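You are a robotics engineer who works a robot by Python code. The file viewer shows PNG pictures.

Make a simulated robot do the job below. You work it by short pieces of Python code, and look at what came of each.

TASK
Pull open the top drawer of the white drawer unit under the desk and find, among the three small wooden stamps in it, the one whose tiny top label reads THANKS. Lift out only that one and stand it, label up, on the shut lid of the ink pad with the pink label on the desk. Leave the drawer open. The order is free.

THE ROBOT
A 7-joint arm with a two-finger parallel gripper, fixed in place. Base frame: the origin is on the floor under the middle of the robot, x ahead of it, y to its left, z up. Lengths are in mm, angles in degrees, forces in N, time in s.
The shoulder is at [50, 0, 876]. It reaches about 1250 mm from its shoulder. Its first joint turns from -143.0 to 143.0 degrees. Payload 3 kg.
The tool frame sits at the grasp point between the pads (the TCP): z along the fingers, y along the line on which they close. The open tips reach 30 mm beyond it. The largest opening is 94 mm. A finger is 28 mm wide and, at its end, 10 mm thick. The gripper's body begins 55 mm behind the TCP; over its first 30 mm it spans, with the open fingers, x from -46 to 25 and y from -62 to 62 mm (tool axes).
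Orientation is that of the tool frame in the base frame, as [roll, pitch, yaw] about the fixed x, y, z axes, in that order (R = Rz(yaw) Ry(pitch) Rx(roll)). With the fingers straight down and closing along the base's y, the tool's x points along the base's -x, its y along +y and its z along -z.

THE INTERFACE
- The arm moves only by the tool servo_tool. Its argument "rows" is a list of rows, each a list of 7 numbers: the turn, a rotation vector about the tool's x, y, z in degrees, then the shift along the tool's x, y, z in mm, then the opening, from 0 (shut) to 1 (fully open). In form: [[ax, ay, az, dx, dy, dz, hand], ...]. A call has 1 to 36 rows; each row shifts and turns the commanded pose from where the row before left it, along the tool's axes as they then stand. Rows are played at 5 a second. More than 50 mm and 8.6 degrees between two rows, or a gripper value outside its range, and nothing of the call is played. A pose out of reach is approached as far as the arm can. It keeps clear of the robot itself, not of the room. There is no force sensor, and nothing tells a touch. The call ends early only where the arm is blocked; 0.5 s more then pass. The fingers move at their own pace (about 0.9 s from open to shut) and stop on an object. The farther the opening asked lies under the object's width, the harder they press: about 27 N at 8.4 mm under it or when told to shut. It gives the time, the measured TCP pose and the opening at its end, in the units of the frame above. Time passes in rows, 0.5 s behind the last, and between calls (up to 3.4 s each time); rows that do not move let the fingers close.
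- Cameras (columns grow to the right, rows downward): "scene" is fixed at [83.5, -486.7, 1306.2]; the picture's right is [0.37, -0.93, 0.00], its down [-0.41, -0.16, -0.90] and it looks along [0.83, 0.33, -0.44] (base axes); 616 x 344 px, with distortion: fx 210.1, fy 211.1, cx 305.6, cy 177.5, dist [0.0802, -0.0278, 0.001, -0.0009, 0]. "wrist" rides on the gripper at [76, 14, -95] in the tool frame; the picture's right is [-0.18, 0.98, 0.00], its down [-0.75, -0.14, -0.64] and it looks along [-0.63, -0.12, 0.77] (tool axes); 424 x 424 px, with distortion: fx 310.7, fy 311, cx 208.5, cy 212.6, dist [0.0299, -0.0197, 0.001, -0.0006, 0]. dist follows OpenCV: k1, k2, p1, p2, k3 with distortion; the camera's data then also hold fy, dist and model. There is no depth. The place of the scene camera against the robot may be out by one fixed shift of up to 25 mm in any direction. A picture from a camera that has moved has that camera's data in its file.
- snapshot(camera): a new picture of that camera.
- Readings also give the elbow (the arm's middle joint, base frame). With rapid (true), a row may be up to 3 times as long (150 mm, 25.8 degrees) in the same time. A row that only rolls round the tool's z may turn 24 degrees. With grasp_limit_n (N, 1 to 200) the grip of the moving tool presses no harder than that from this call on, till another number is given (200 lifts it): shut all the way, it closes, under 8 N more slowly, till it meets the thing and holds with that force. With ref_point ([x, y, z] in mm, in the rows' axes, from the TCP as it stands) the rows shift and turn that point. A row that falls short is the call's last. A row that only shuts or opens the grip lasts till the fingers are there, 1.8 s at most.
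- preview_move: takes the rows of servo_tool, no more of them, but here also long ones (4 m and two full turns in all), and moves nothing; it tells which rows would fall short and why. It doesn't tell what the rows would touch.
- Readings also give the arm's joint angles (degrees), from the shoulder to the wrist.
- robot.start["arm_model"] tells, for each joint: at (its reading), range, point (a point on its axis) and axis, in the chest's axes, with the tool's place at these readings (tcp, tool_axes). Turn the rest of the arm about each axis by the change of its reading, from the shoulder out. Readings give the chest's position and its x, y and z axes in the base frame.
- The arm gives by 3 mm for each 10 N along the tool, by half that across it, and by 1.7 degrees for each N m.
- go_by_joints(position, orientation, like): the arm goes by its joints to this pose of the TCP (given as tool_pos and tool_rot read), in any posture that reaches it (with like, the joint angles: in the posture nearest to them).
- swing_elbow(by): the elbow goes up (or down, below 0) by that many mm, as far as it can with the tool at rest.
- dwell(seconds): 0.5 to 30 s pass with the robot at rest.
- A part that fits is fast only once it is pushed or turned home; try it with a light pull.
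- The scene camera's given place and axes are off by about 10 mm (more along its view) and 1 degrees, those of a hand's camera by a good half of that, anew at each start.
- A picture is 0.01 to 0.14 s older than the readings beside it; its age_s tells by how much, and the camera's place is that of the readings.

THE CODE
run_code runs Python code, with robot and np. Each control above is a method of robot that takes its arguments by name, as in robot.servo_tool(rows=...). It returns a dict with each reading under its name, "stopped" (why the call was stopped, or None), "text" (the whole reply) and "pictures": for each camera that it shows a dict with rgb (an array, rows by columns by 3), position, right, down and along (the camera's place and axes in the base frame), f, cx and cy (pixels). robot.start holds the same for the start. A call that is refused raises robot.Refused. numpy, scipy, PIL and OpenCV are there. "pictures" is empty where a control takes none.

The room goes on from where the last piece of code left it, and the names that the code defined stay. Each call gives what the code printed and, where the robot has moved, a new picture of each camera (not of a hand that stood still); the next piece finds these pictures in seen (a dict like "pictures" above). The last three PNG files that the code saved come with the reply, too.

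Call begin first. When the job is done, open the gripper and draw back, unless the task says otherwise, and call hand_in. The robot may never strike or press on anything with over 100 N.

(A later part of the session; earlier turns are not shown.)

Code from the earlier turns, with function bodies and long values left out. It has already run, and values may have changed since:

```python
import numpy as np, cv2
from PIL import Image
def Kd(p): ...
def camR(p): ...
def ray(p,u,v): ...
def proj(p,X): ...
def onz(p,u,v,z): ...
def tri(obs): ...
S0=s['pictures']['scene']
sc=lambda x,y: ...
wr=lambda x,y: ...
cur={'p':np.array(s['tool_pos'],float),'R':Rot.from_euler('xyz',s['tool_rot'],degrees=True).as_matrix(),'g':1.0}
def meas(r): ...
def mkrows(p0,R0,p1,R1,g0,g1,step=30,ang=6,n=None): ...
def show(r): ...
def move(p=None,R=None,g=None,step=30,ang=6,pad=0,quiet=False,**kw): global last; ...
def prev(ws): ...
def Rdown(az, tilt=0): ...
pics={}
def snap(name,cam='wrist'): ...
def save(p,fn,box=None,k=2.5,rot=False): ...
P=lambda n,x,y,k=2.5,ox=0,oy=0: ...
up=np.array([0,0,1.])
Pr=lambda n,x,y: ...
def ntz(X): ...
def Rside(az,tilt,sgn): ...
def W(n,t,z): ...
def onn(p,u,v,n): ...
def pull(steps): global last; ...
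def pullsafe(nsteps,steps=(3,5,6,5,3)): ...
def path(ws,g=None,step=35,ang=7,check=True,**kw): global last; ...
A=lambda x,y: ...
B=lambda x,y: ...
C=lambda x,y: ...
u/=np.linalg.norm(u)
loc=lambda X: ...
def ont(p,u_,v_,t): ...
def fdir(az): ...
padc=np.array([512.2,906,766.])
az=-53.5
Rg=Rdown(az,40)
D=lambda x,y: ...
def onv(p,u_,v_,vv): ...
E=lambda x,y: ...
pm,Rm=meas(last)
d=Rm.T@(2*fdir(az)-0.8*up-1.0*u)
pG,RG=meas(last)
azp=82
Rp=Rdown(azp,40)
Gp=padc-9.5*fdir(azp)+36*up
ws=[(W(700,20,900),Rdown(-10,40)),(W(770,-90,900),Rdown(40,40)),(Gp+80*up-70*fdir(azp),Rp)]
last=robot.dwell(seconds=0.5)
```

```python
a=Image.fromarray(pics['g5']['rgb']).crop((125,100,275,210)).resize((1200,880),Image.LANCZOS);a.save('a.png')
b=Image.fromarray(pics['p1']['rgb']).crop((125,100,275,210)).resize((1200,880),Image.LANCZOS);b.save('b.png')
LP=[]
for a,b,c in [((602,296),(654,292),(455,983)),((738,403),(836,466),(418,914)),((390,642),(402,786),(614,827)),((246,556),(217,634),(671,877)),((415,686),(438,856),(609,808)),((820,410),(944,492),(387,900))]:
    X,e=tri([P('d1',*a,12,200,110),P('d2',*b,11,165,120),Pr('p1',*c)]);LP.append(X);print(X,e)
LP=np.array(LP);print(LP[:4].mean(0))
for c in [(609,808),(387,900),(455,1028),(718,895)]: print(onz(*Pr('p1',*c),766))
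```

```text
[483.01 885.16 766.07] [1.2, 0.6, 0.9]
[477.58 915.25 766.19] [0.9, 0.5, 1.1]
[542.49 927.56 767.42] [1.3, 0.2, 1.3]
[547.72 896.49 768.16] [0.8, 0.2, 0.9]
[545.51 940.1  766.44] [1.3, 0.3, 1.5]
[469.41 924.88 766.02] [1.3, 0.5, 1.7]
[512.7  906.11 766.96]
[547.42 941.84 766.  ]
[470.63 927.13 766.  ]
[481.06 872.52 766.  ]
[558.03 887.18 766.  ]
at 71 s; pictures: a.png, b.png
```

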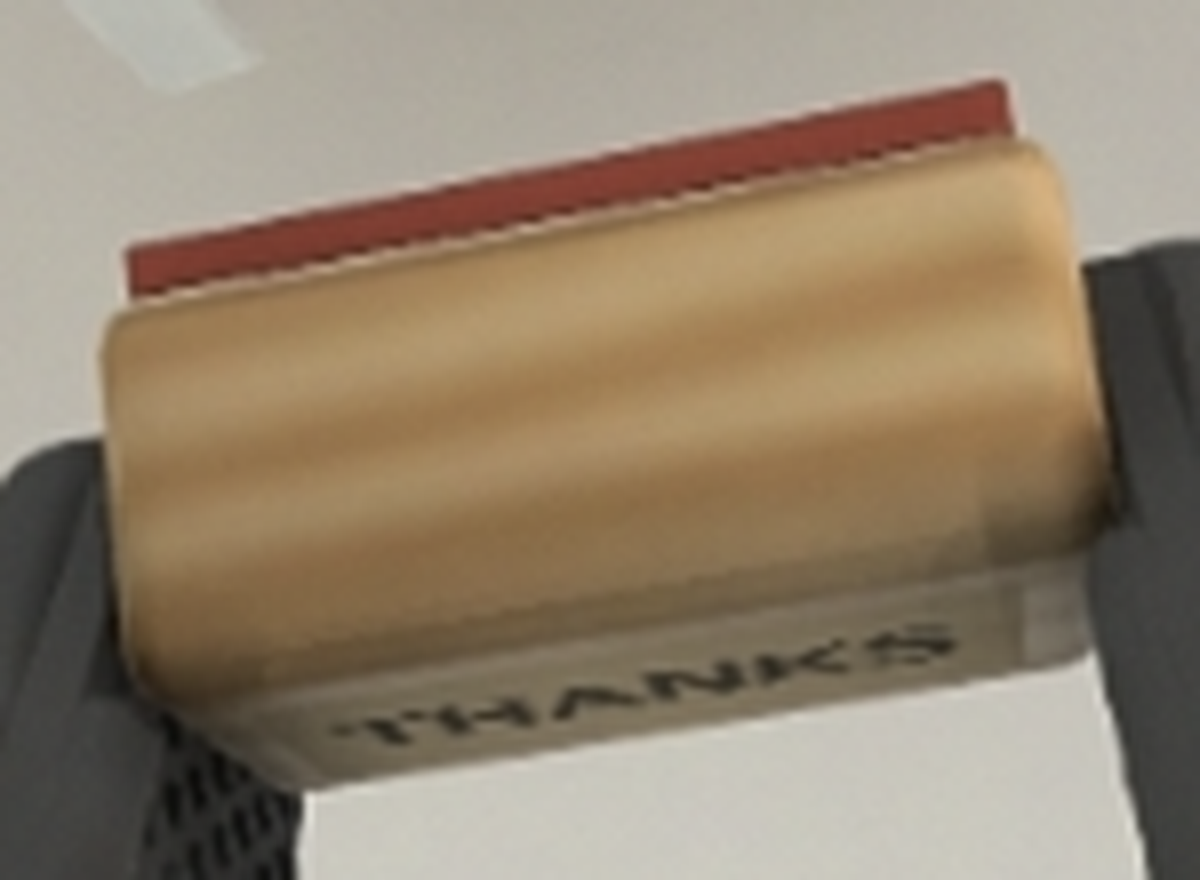

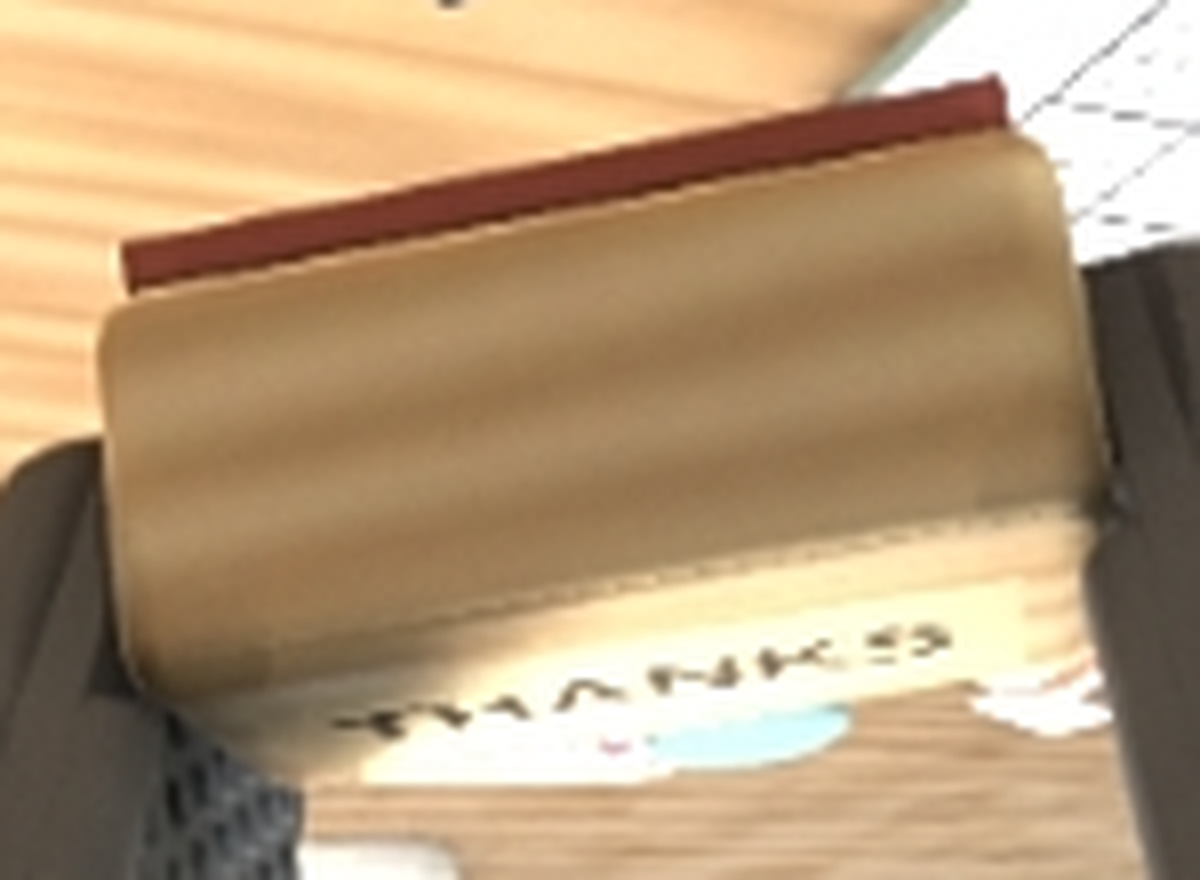

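```python
padc=np.array([513.2,906.4,767.])
Gp=padc-9.5*fdir(azp)+36*up
path([(Gp+45*up-10*fdir(azp),Rp)],step=15)
move(Gp+20*up,Rp,step=8,pad=1)
last=robot.dwell(seconds=0.5);show(last);print(meas(last)[0]-Gp)
save(snap('p2'),'a.png',rot=True);save(snap('sp2','scene'),'b.png',(10,130,130,220),9)
```

```text
1 every row is in reach
t 73.4 pos [509.5, 886.6, 846.7] rot [179.9, 40.3, -98.1] w 49.2 q [-80.1, 30.4, 15.0, -0.4, 24.6, 19.0, -38.8] elbow [328.1, 517.6, 1064.8] stop None
ntz [ 987.19 -266.65  846.7 ] err [-0.99 -0.49 -1.3 ]
t 74.7 pos [513.6, 896.5, 823.7] rot [-179.9, 40.0, -97.8] w 49.2 q [-74.9, 32.2, 11.5, -2.2, 24.5, 19.5, -35.6] elbow [341.3, 524.1, 1035.1] stop None
  err [ 1.72 -0.49  0.7 ] 0.16
t 75.2 pos [513.7, 896.6, 823.2] rot [-179.9, 40.0, -97.8] w 49.2 q [-74.9, 32.2, 11.4, -2.2, 24.5, 19.5, -35.6] elbow [341.3, 524.1, 1035.1] stop None
[ 1.82 -0.39 20.2 ]
at 75 s; pictures: scene, wrist, a.png, b.png
```

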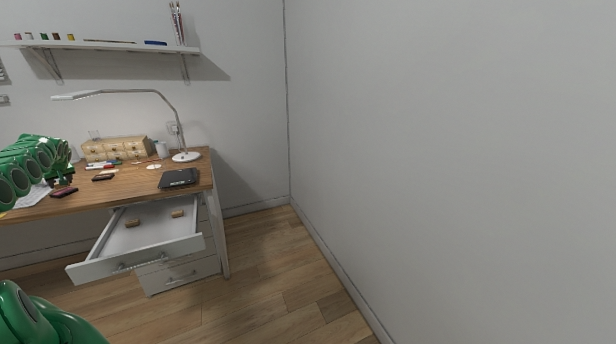

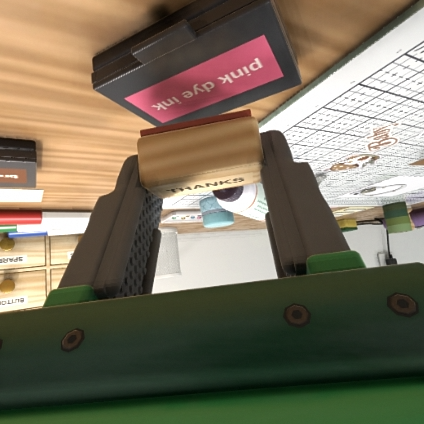

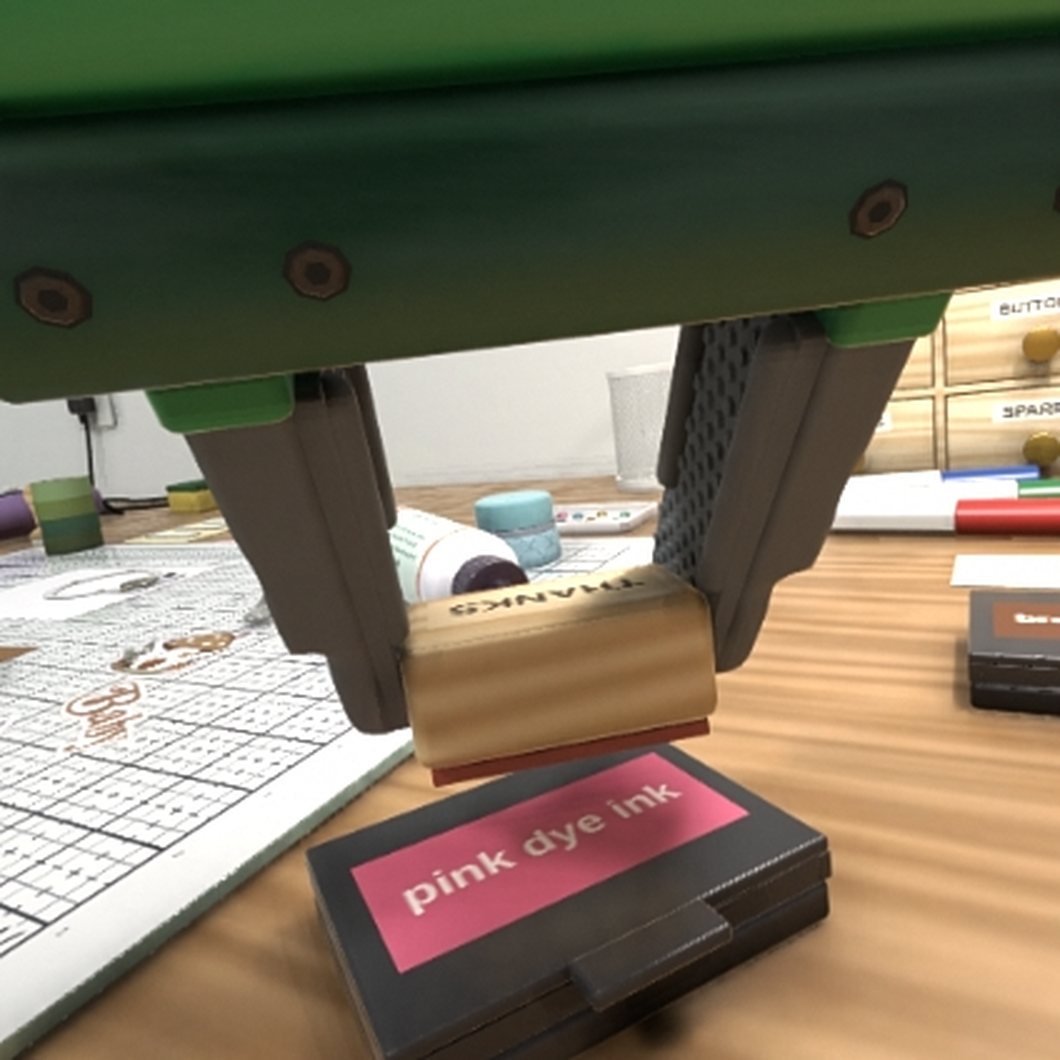

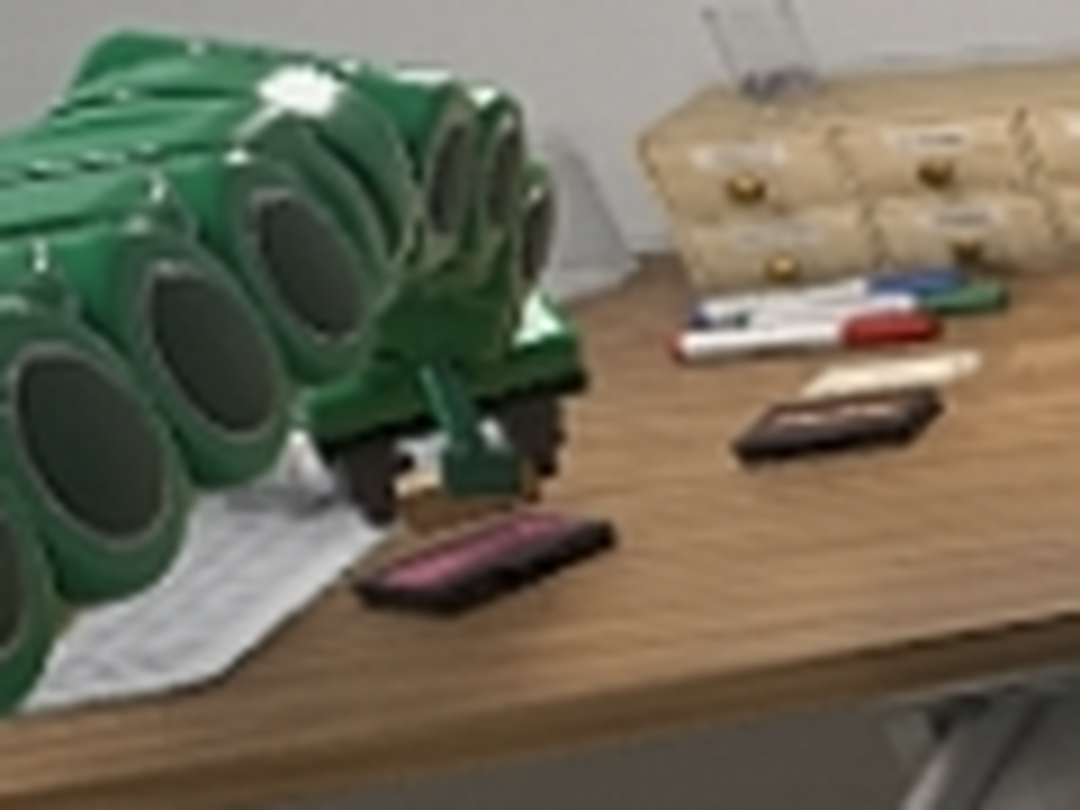

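```python
L2=[]
for a,b,c,d in [((602,296),(654,292),(455,983),(399,973)),((738,403),(836,466),(418,914),(351,869)),((390,642),(402,786),(614,827),(654,752)),((246,556),(217,634),(671,877),(748,814))]:
    X,e=tri([P('d1',*a,12,200,110),P('d2',*b,11,165,120),Pr('p1',*c),Pr('p2',*d)]);L2.append(X);print(X,e,tri([Pr('p1',*c),Pr('p2',*d)]),tri([P('d2',*b,11,165,120),Pr('p2',*d)]))
print(np.mean(L2,0))
move(Gp+6*up,Rp,step=5,pad=1)
last=robot.dwell(seconds=0.5);show(last);print(meas(last)[0]-Gp)
save(snap('p3'),'a.png',rot=True)
```

```text
[482.81 884.79 766.47] [1.1, 0.6, 0.9, 0.3] (array([482.81, 877.09, 773.02]), [0.5, 0.5]) (array([482.8 , 883.76, 767.48]), [0.3, 0.3])
[477.4  915.03 766.26] [0.8, 0.4, 1.2, 0.5] (array([477.71, 912.22, 768.35]), [0.9, 0.9]) (array([477.22, 914.29, 766.52]), [0.3, 0.3])
[542.85 928.47 766.4 ] [1.2, 0.4, 1.5, 0.5] (array([549.23, 944.66, 756.86]), [0.1, 0.1]) (array([542.81, 928.29, 766.09]), [0.3, 0.3])
[547.93 897.37 767.17] [0.5, 0.4, 1.2, 0.9] (array([554.67, 911.25, 757.23]), [0.0, 0.0]) (array([547.52, 897.11, 767.09]), [0.5, 0.5])
[512.75 906.41 766.58]
t 76.2 pos [512.1, 897.3, 809.9] rot [-179.9, 40.0, -97.8] w 49.2 q [-75.0, 32.4, 11.5, -1.9, 25.1, 19.0, -36.3] elbow [339.0, 518.1, 1021.3] stop None
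  err [0.22 0.31 0.9 ] 0.16
t 76.7 pos [512.2, 897.3, 810.0] rot [-179.9, 40.0, -97.8] w 49.2 q [-75.0, 32.4, 11.5, -1.9, 25.1, 19.0, -36.3] elbow [340.6, 521.2, 1024.1] stop None
[0.32 0.31 7.  ]
at 77 s; pictures: scene, wrist, a.png
```

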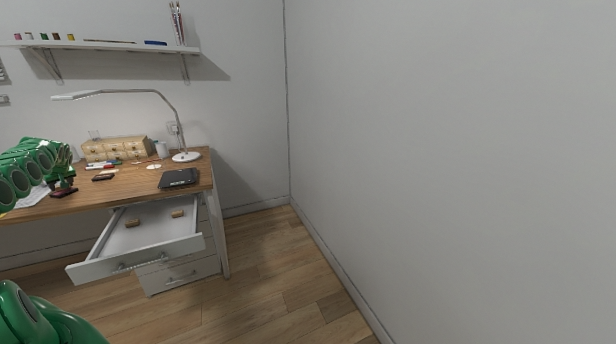

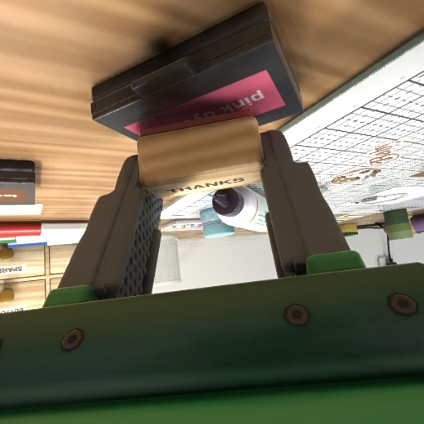

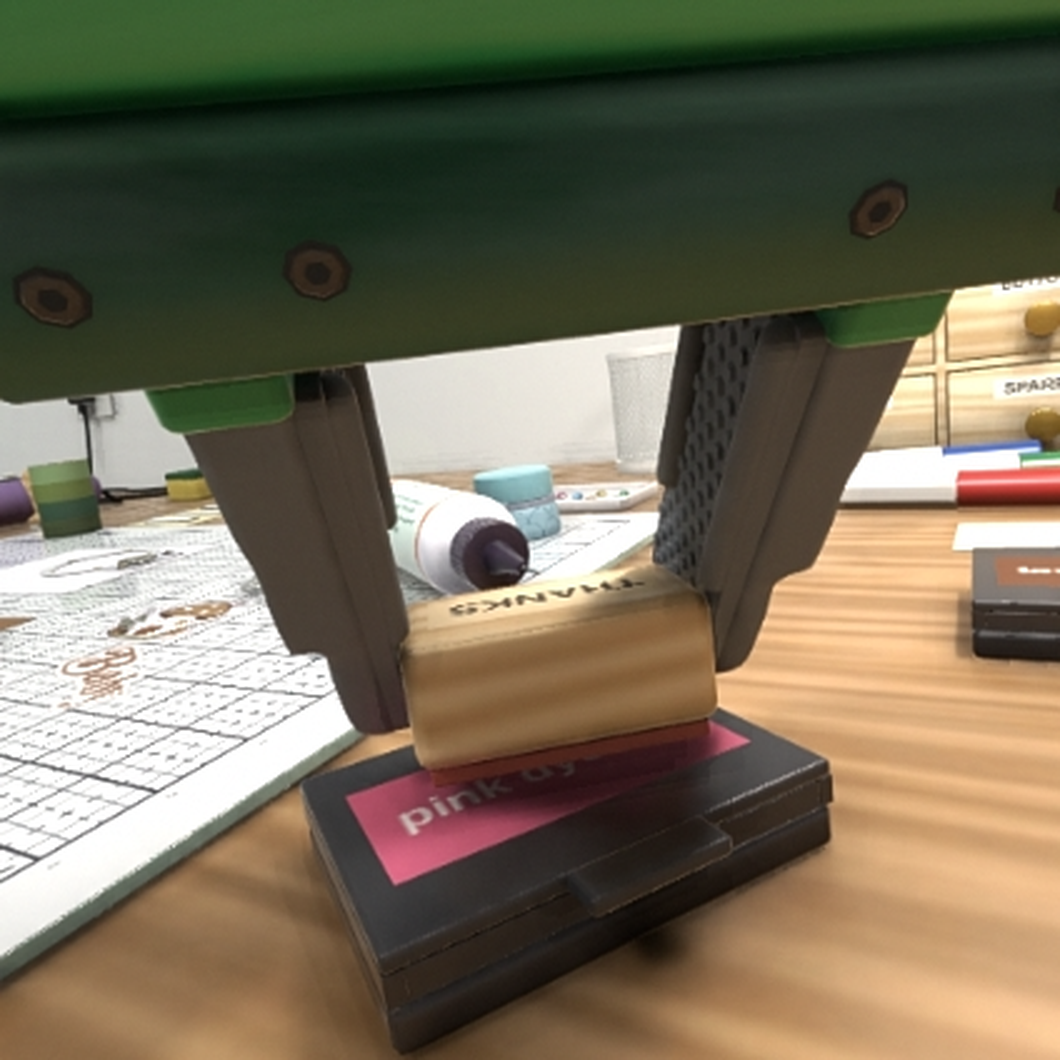

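```python
def vstep(dzs,g=0.0):
    global last
    Rm=meas(last)[1]
    last=robot.servo_tool(rows=[[0,0,0,*map(float,Rm.T@(d*up)),g] for d in dzs]);show(last)
vstep([-2,-2,-1.5,-1,-1,0])
last=robot.dwell(seconds=0.5);show(last);print(meas(last)[0]-Gp)
save(snap('p4'),'a.png',rot=True);save(pics['p4'],'b.png',(80,40,310,210),5,rot=True)
```

```text
t 78.6 pos [511.9, 898.0, 803.4] rot [-179.9, 40.1, -97.9] w 49.4 q [-71.2, 31.4, 8.7, -0.2, 23.9, 17.4, -36.8] elbow [343.4, 519.8, 1035.8] stop None
t 79.1 pos [511.8, 898.0, 803.3] rot [-179.9, 40.1, -97.9] w 49.4 q [-71.2, 31.4, 8.7, -0.1, 23.9, 17.4, -36.8] elbow [343.4, 519.8, 1035.8] stop None
[-0.08  1.01  0.3 ]
at 79 s; pictures: scene, wrist, a.png, b.png
```

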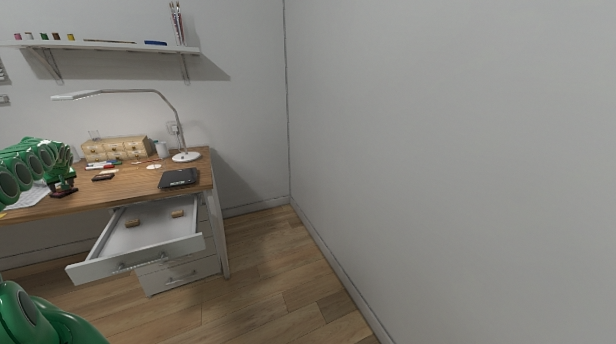

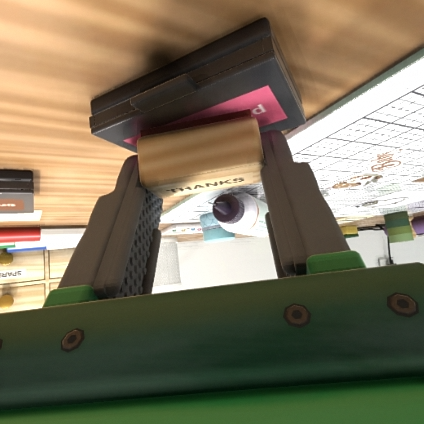

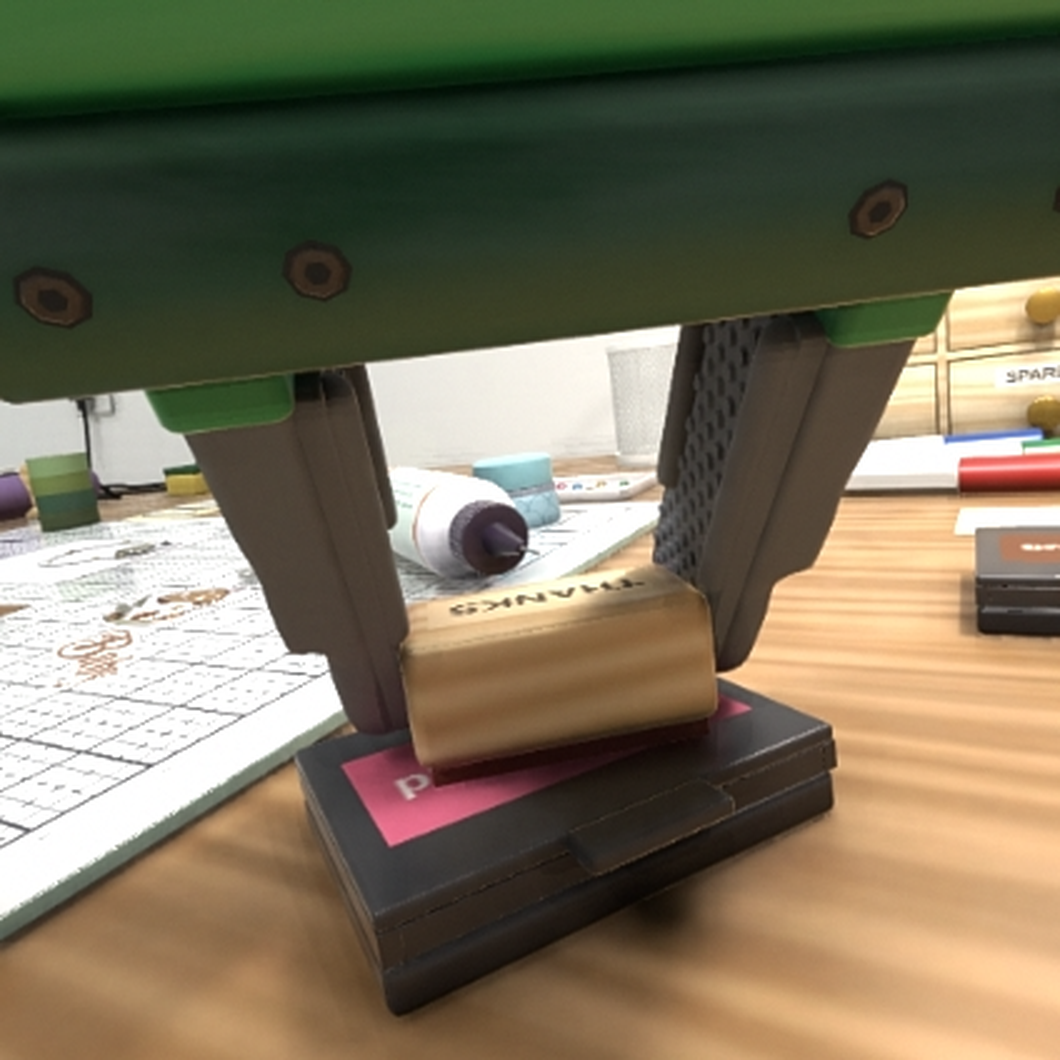

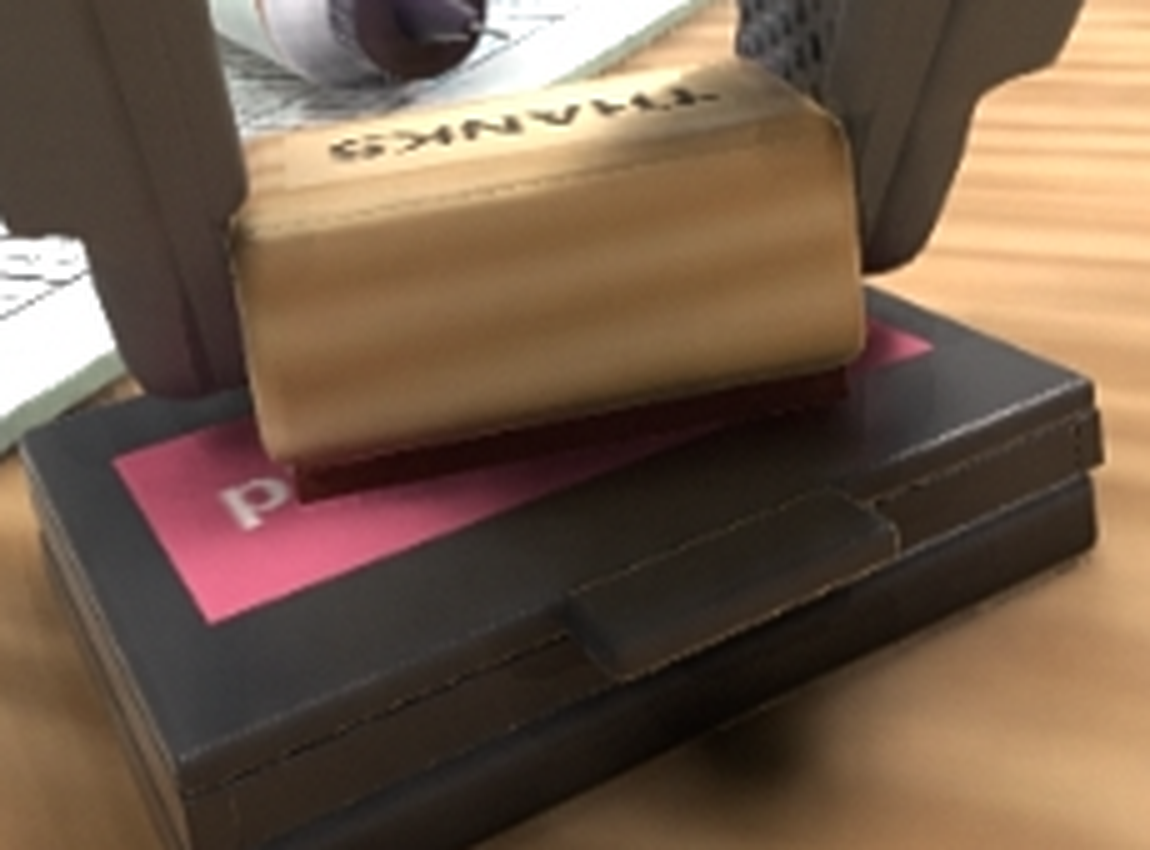

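```python
vstep([-0.6,-0.6,0])
snap('p5')
last=robot.servo_tool(rows=[[0,0,0,0,0,0,g] for g in (0.52,0.56,0.6,0.66,0.74,0.82,0.82)]);show(last);cur['g']=0.82
last=robot.dwell(seconds=0.5)
save(pics['p5'],'a.png',(80,40,310,210),5,rot=True);save(snap('p6'),'b.png',(80,40,310,210),5,rot=True)
```

```text
t 79.8 pos [511.8, 898.1, 803.2] rot [179.9, 40.2, -97.8] w 49.1 q [-71.1, 31.4, 8.7, -0.2, 24.1, 17.5, -36.8] elbow [343.5, 523.9, 1033.2] stop None
t 82.0 pos [512.1, 897.4, 799.0] rot [-180.0, 39.7, -97.7] w 77.1 q [-71.0, 31.6, 8.6, -0.4, 23.7, 17.6, -36.4] elbow [341.9, 523.4, 1031.1] stop None
at 83 s; pictures: scene, wrist, a.png, b.png
```

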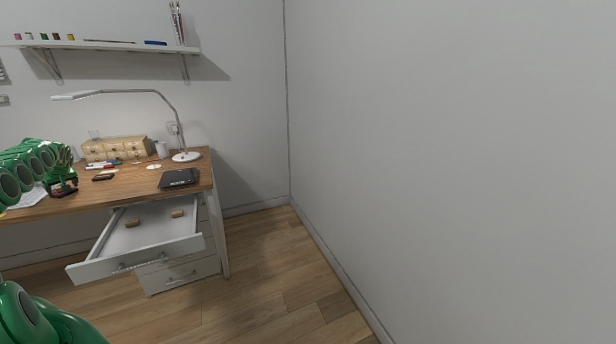

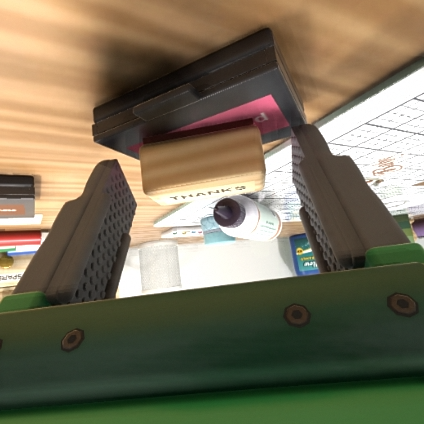

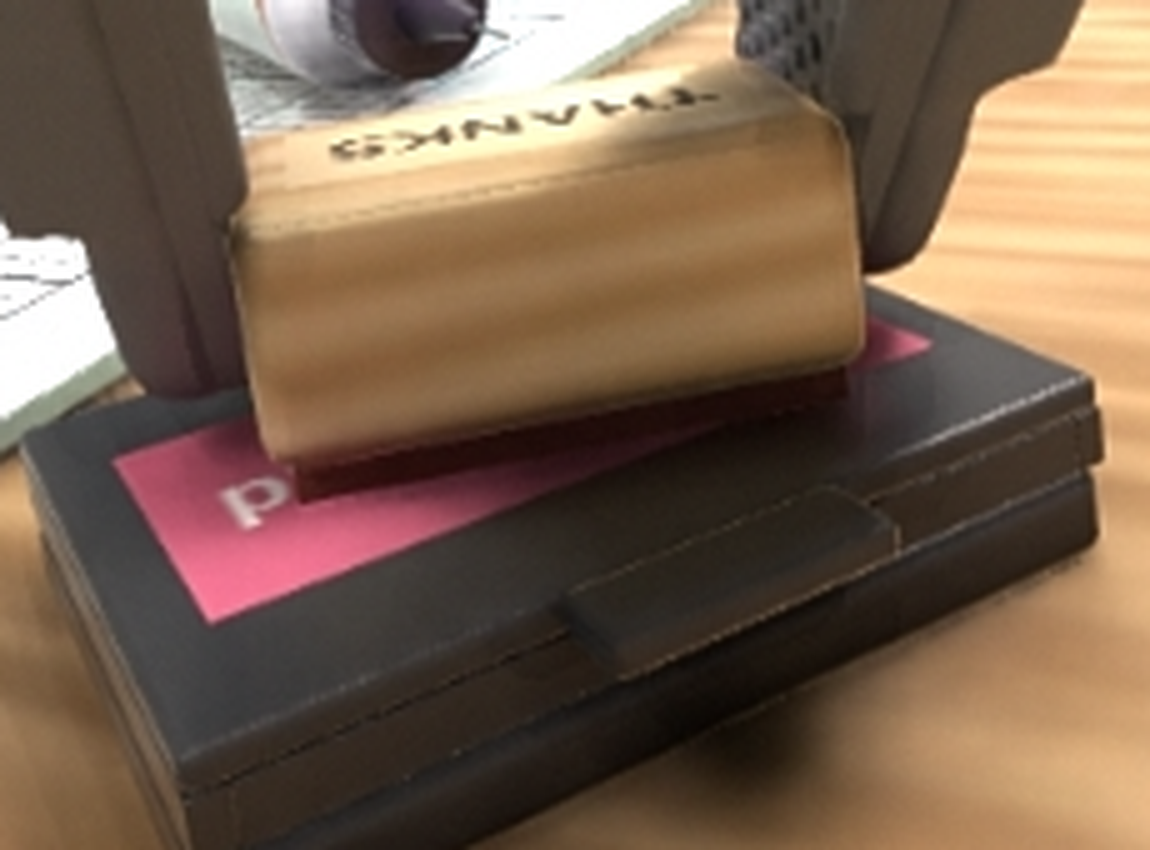

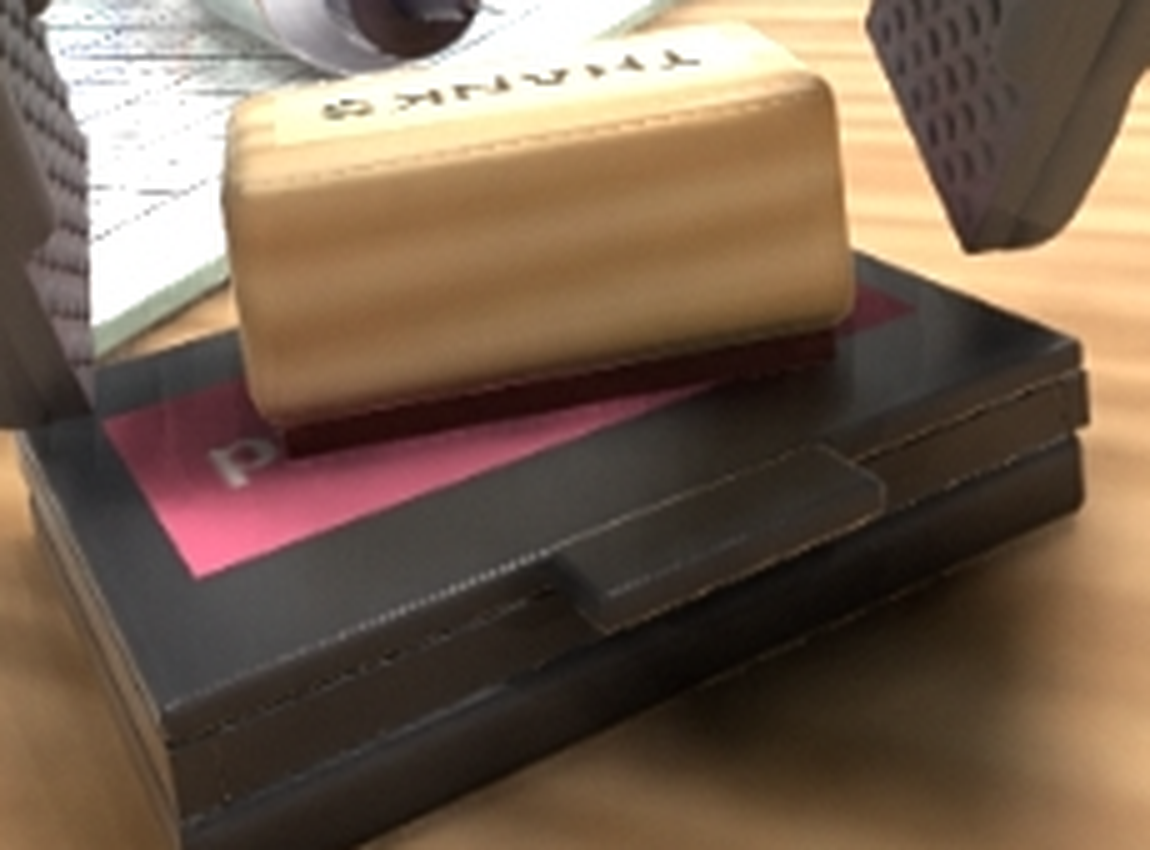

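```python
vstep([3,5,8,10,12,12],g=0.82)
path([(Gp+110*up-70*fdir(70),Rdown(75,35)),((440,760,970),Rdown(68,10))],g=1.0,step=25)
last=robot.dwell(seconds=1)
save(snap('e1'),'a.png',rot=True)
X=proj(pics['e1'],padc)[0].astype(int);save(pics['e1'],'b.png',(X[0]-60,X[1]-50,X[0]+60,X[1]+50),8,rot=True)
for Xl in L2: print(proj(pics['e1'],Xl))
```

```text
t 84.2 pos [511.9, 899.2, 848.9] rot [-180.0, 39.6, -97.7] w 77.1 q [-70.6, 30.2, 8.3, -0.2, 21.4, 18.6, -34.7] elbow [343.1, 520.6, 1070.7] stop None
3 every row is in reach
t 86.6 pos [437.5, 758.8, 970.5] rot [179.8, 10.4, -112.6] w 93.9 q [-78.9, 21.9, 10.8, 4.7, -7.0, 27.9, -9.2] elbow [286.3, 489.9, 1251.0] stop None
ntz [ 845.91 -227.19  970.5 ] err [-2.5 -1.2  0.5]
[[229.23 145.62]]
[[245.72 160.29]]
[[206.11 188.82]]
[[189.09 176.57]]
at 88 s; pictures: scene, wrist, a.png, b.png
```

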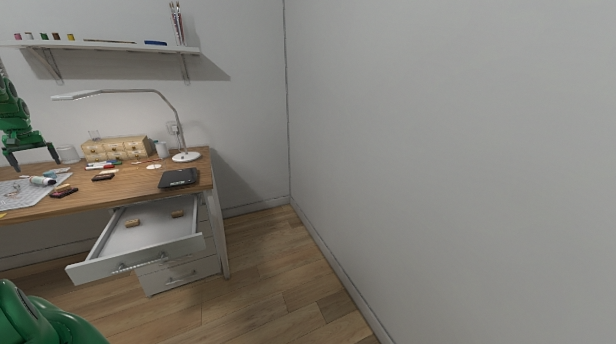

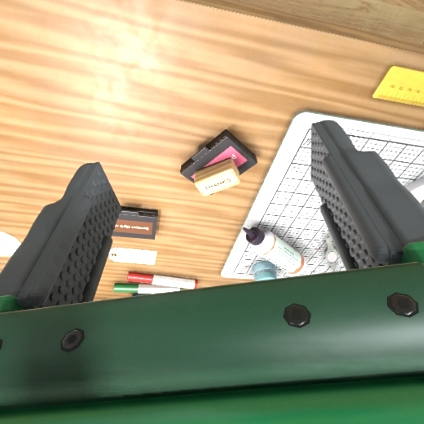

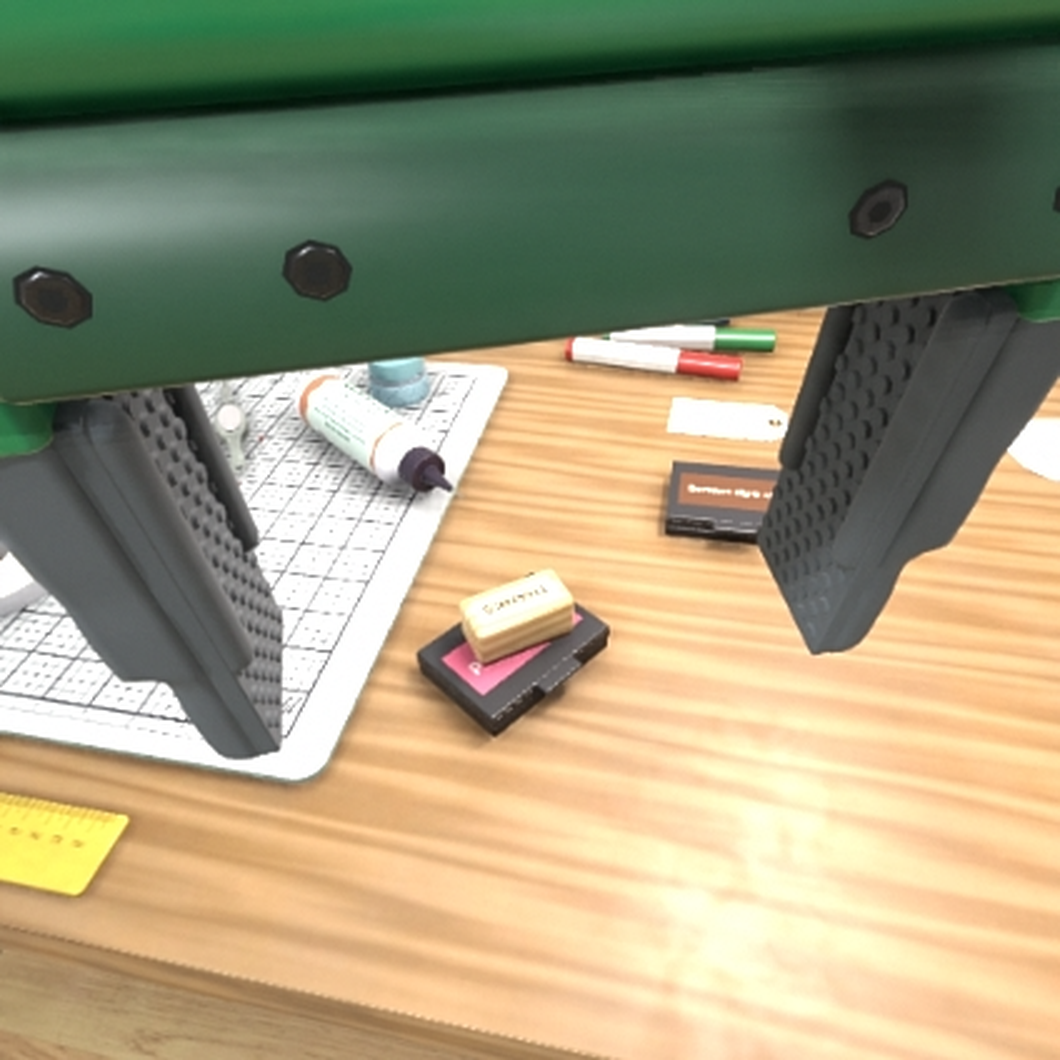

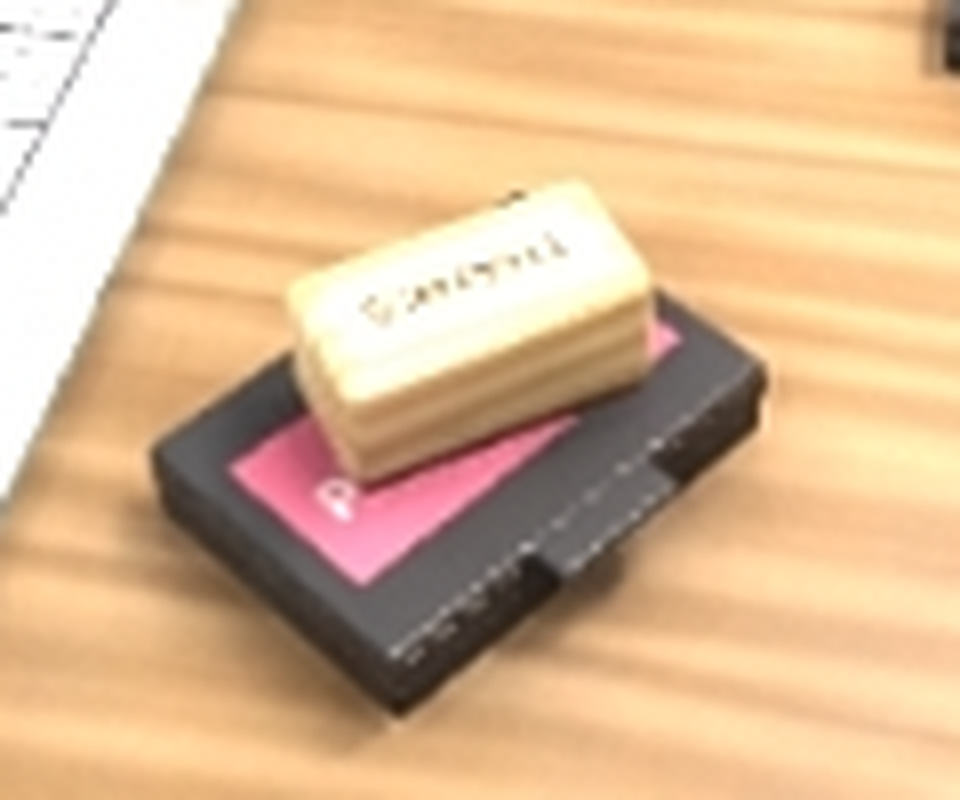

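```python
last=robot.dwell(seconds=2)
e=snap('se','scene')
im=np.vstack([S0['rgb'][120:300,0:250],e['rgb'][120:300,0:250]])
Image.fromarray(im).resize((1000,1440),Image.LANCZOS).save('a.png');show(last)
```

```text
t 89.6 pos [437.5, 758.9, 970.6] rot [179.9, 10.3, -112.5] w 93.9 q [-78.8, 21.9, 10.8, 4.7, -6.9, 27.9, -9.2] elbow [286.3, 489.9, 1251.0] stop None
at 90 s; pictures: scene, wrist, a.png
```

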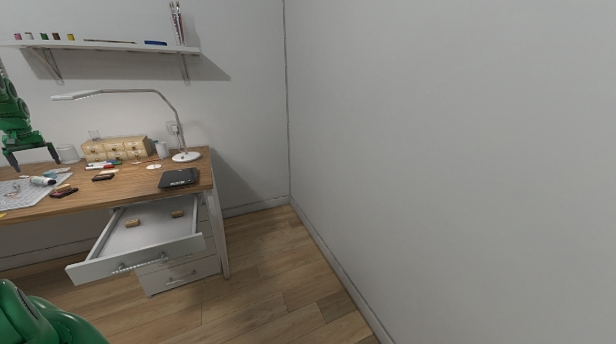

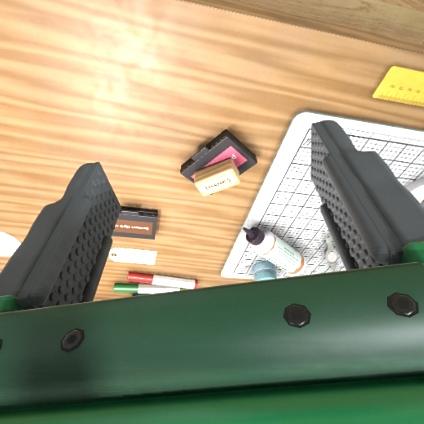

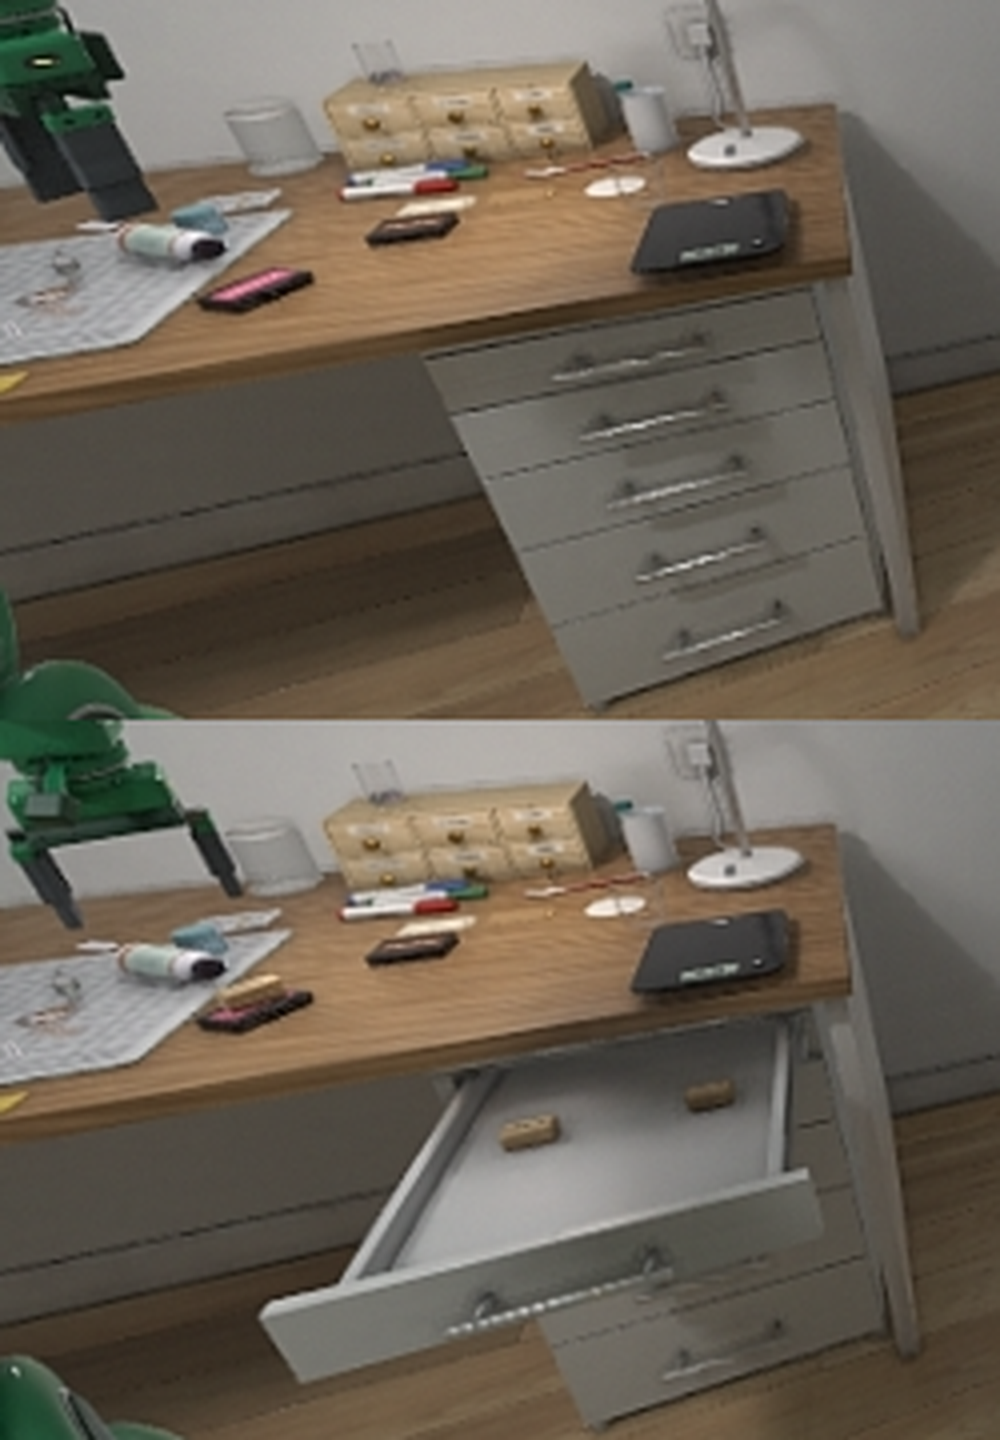

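Request:
hand_in()

```text
Handed in.
```

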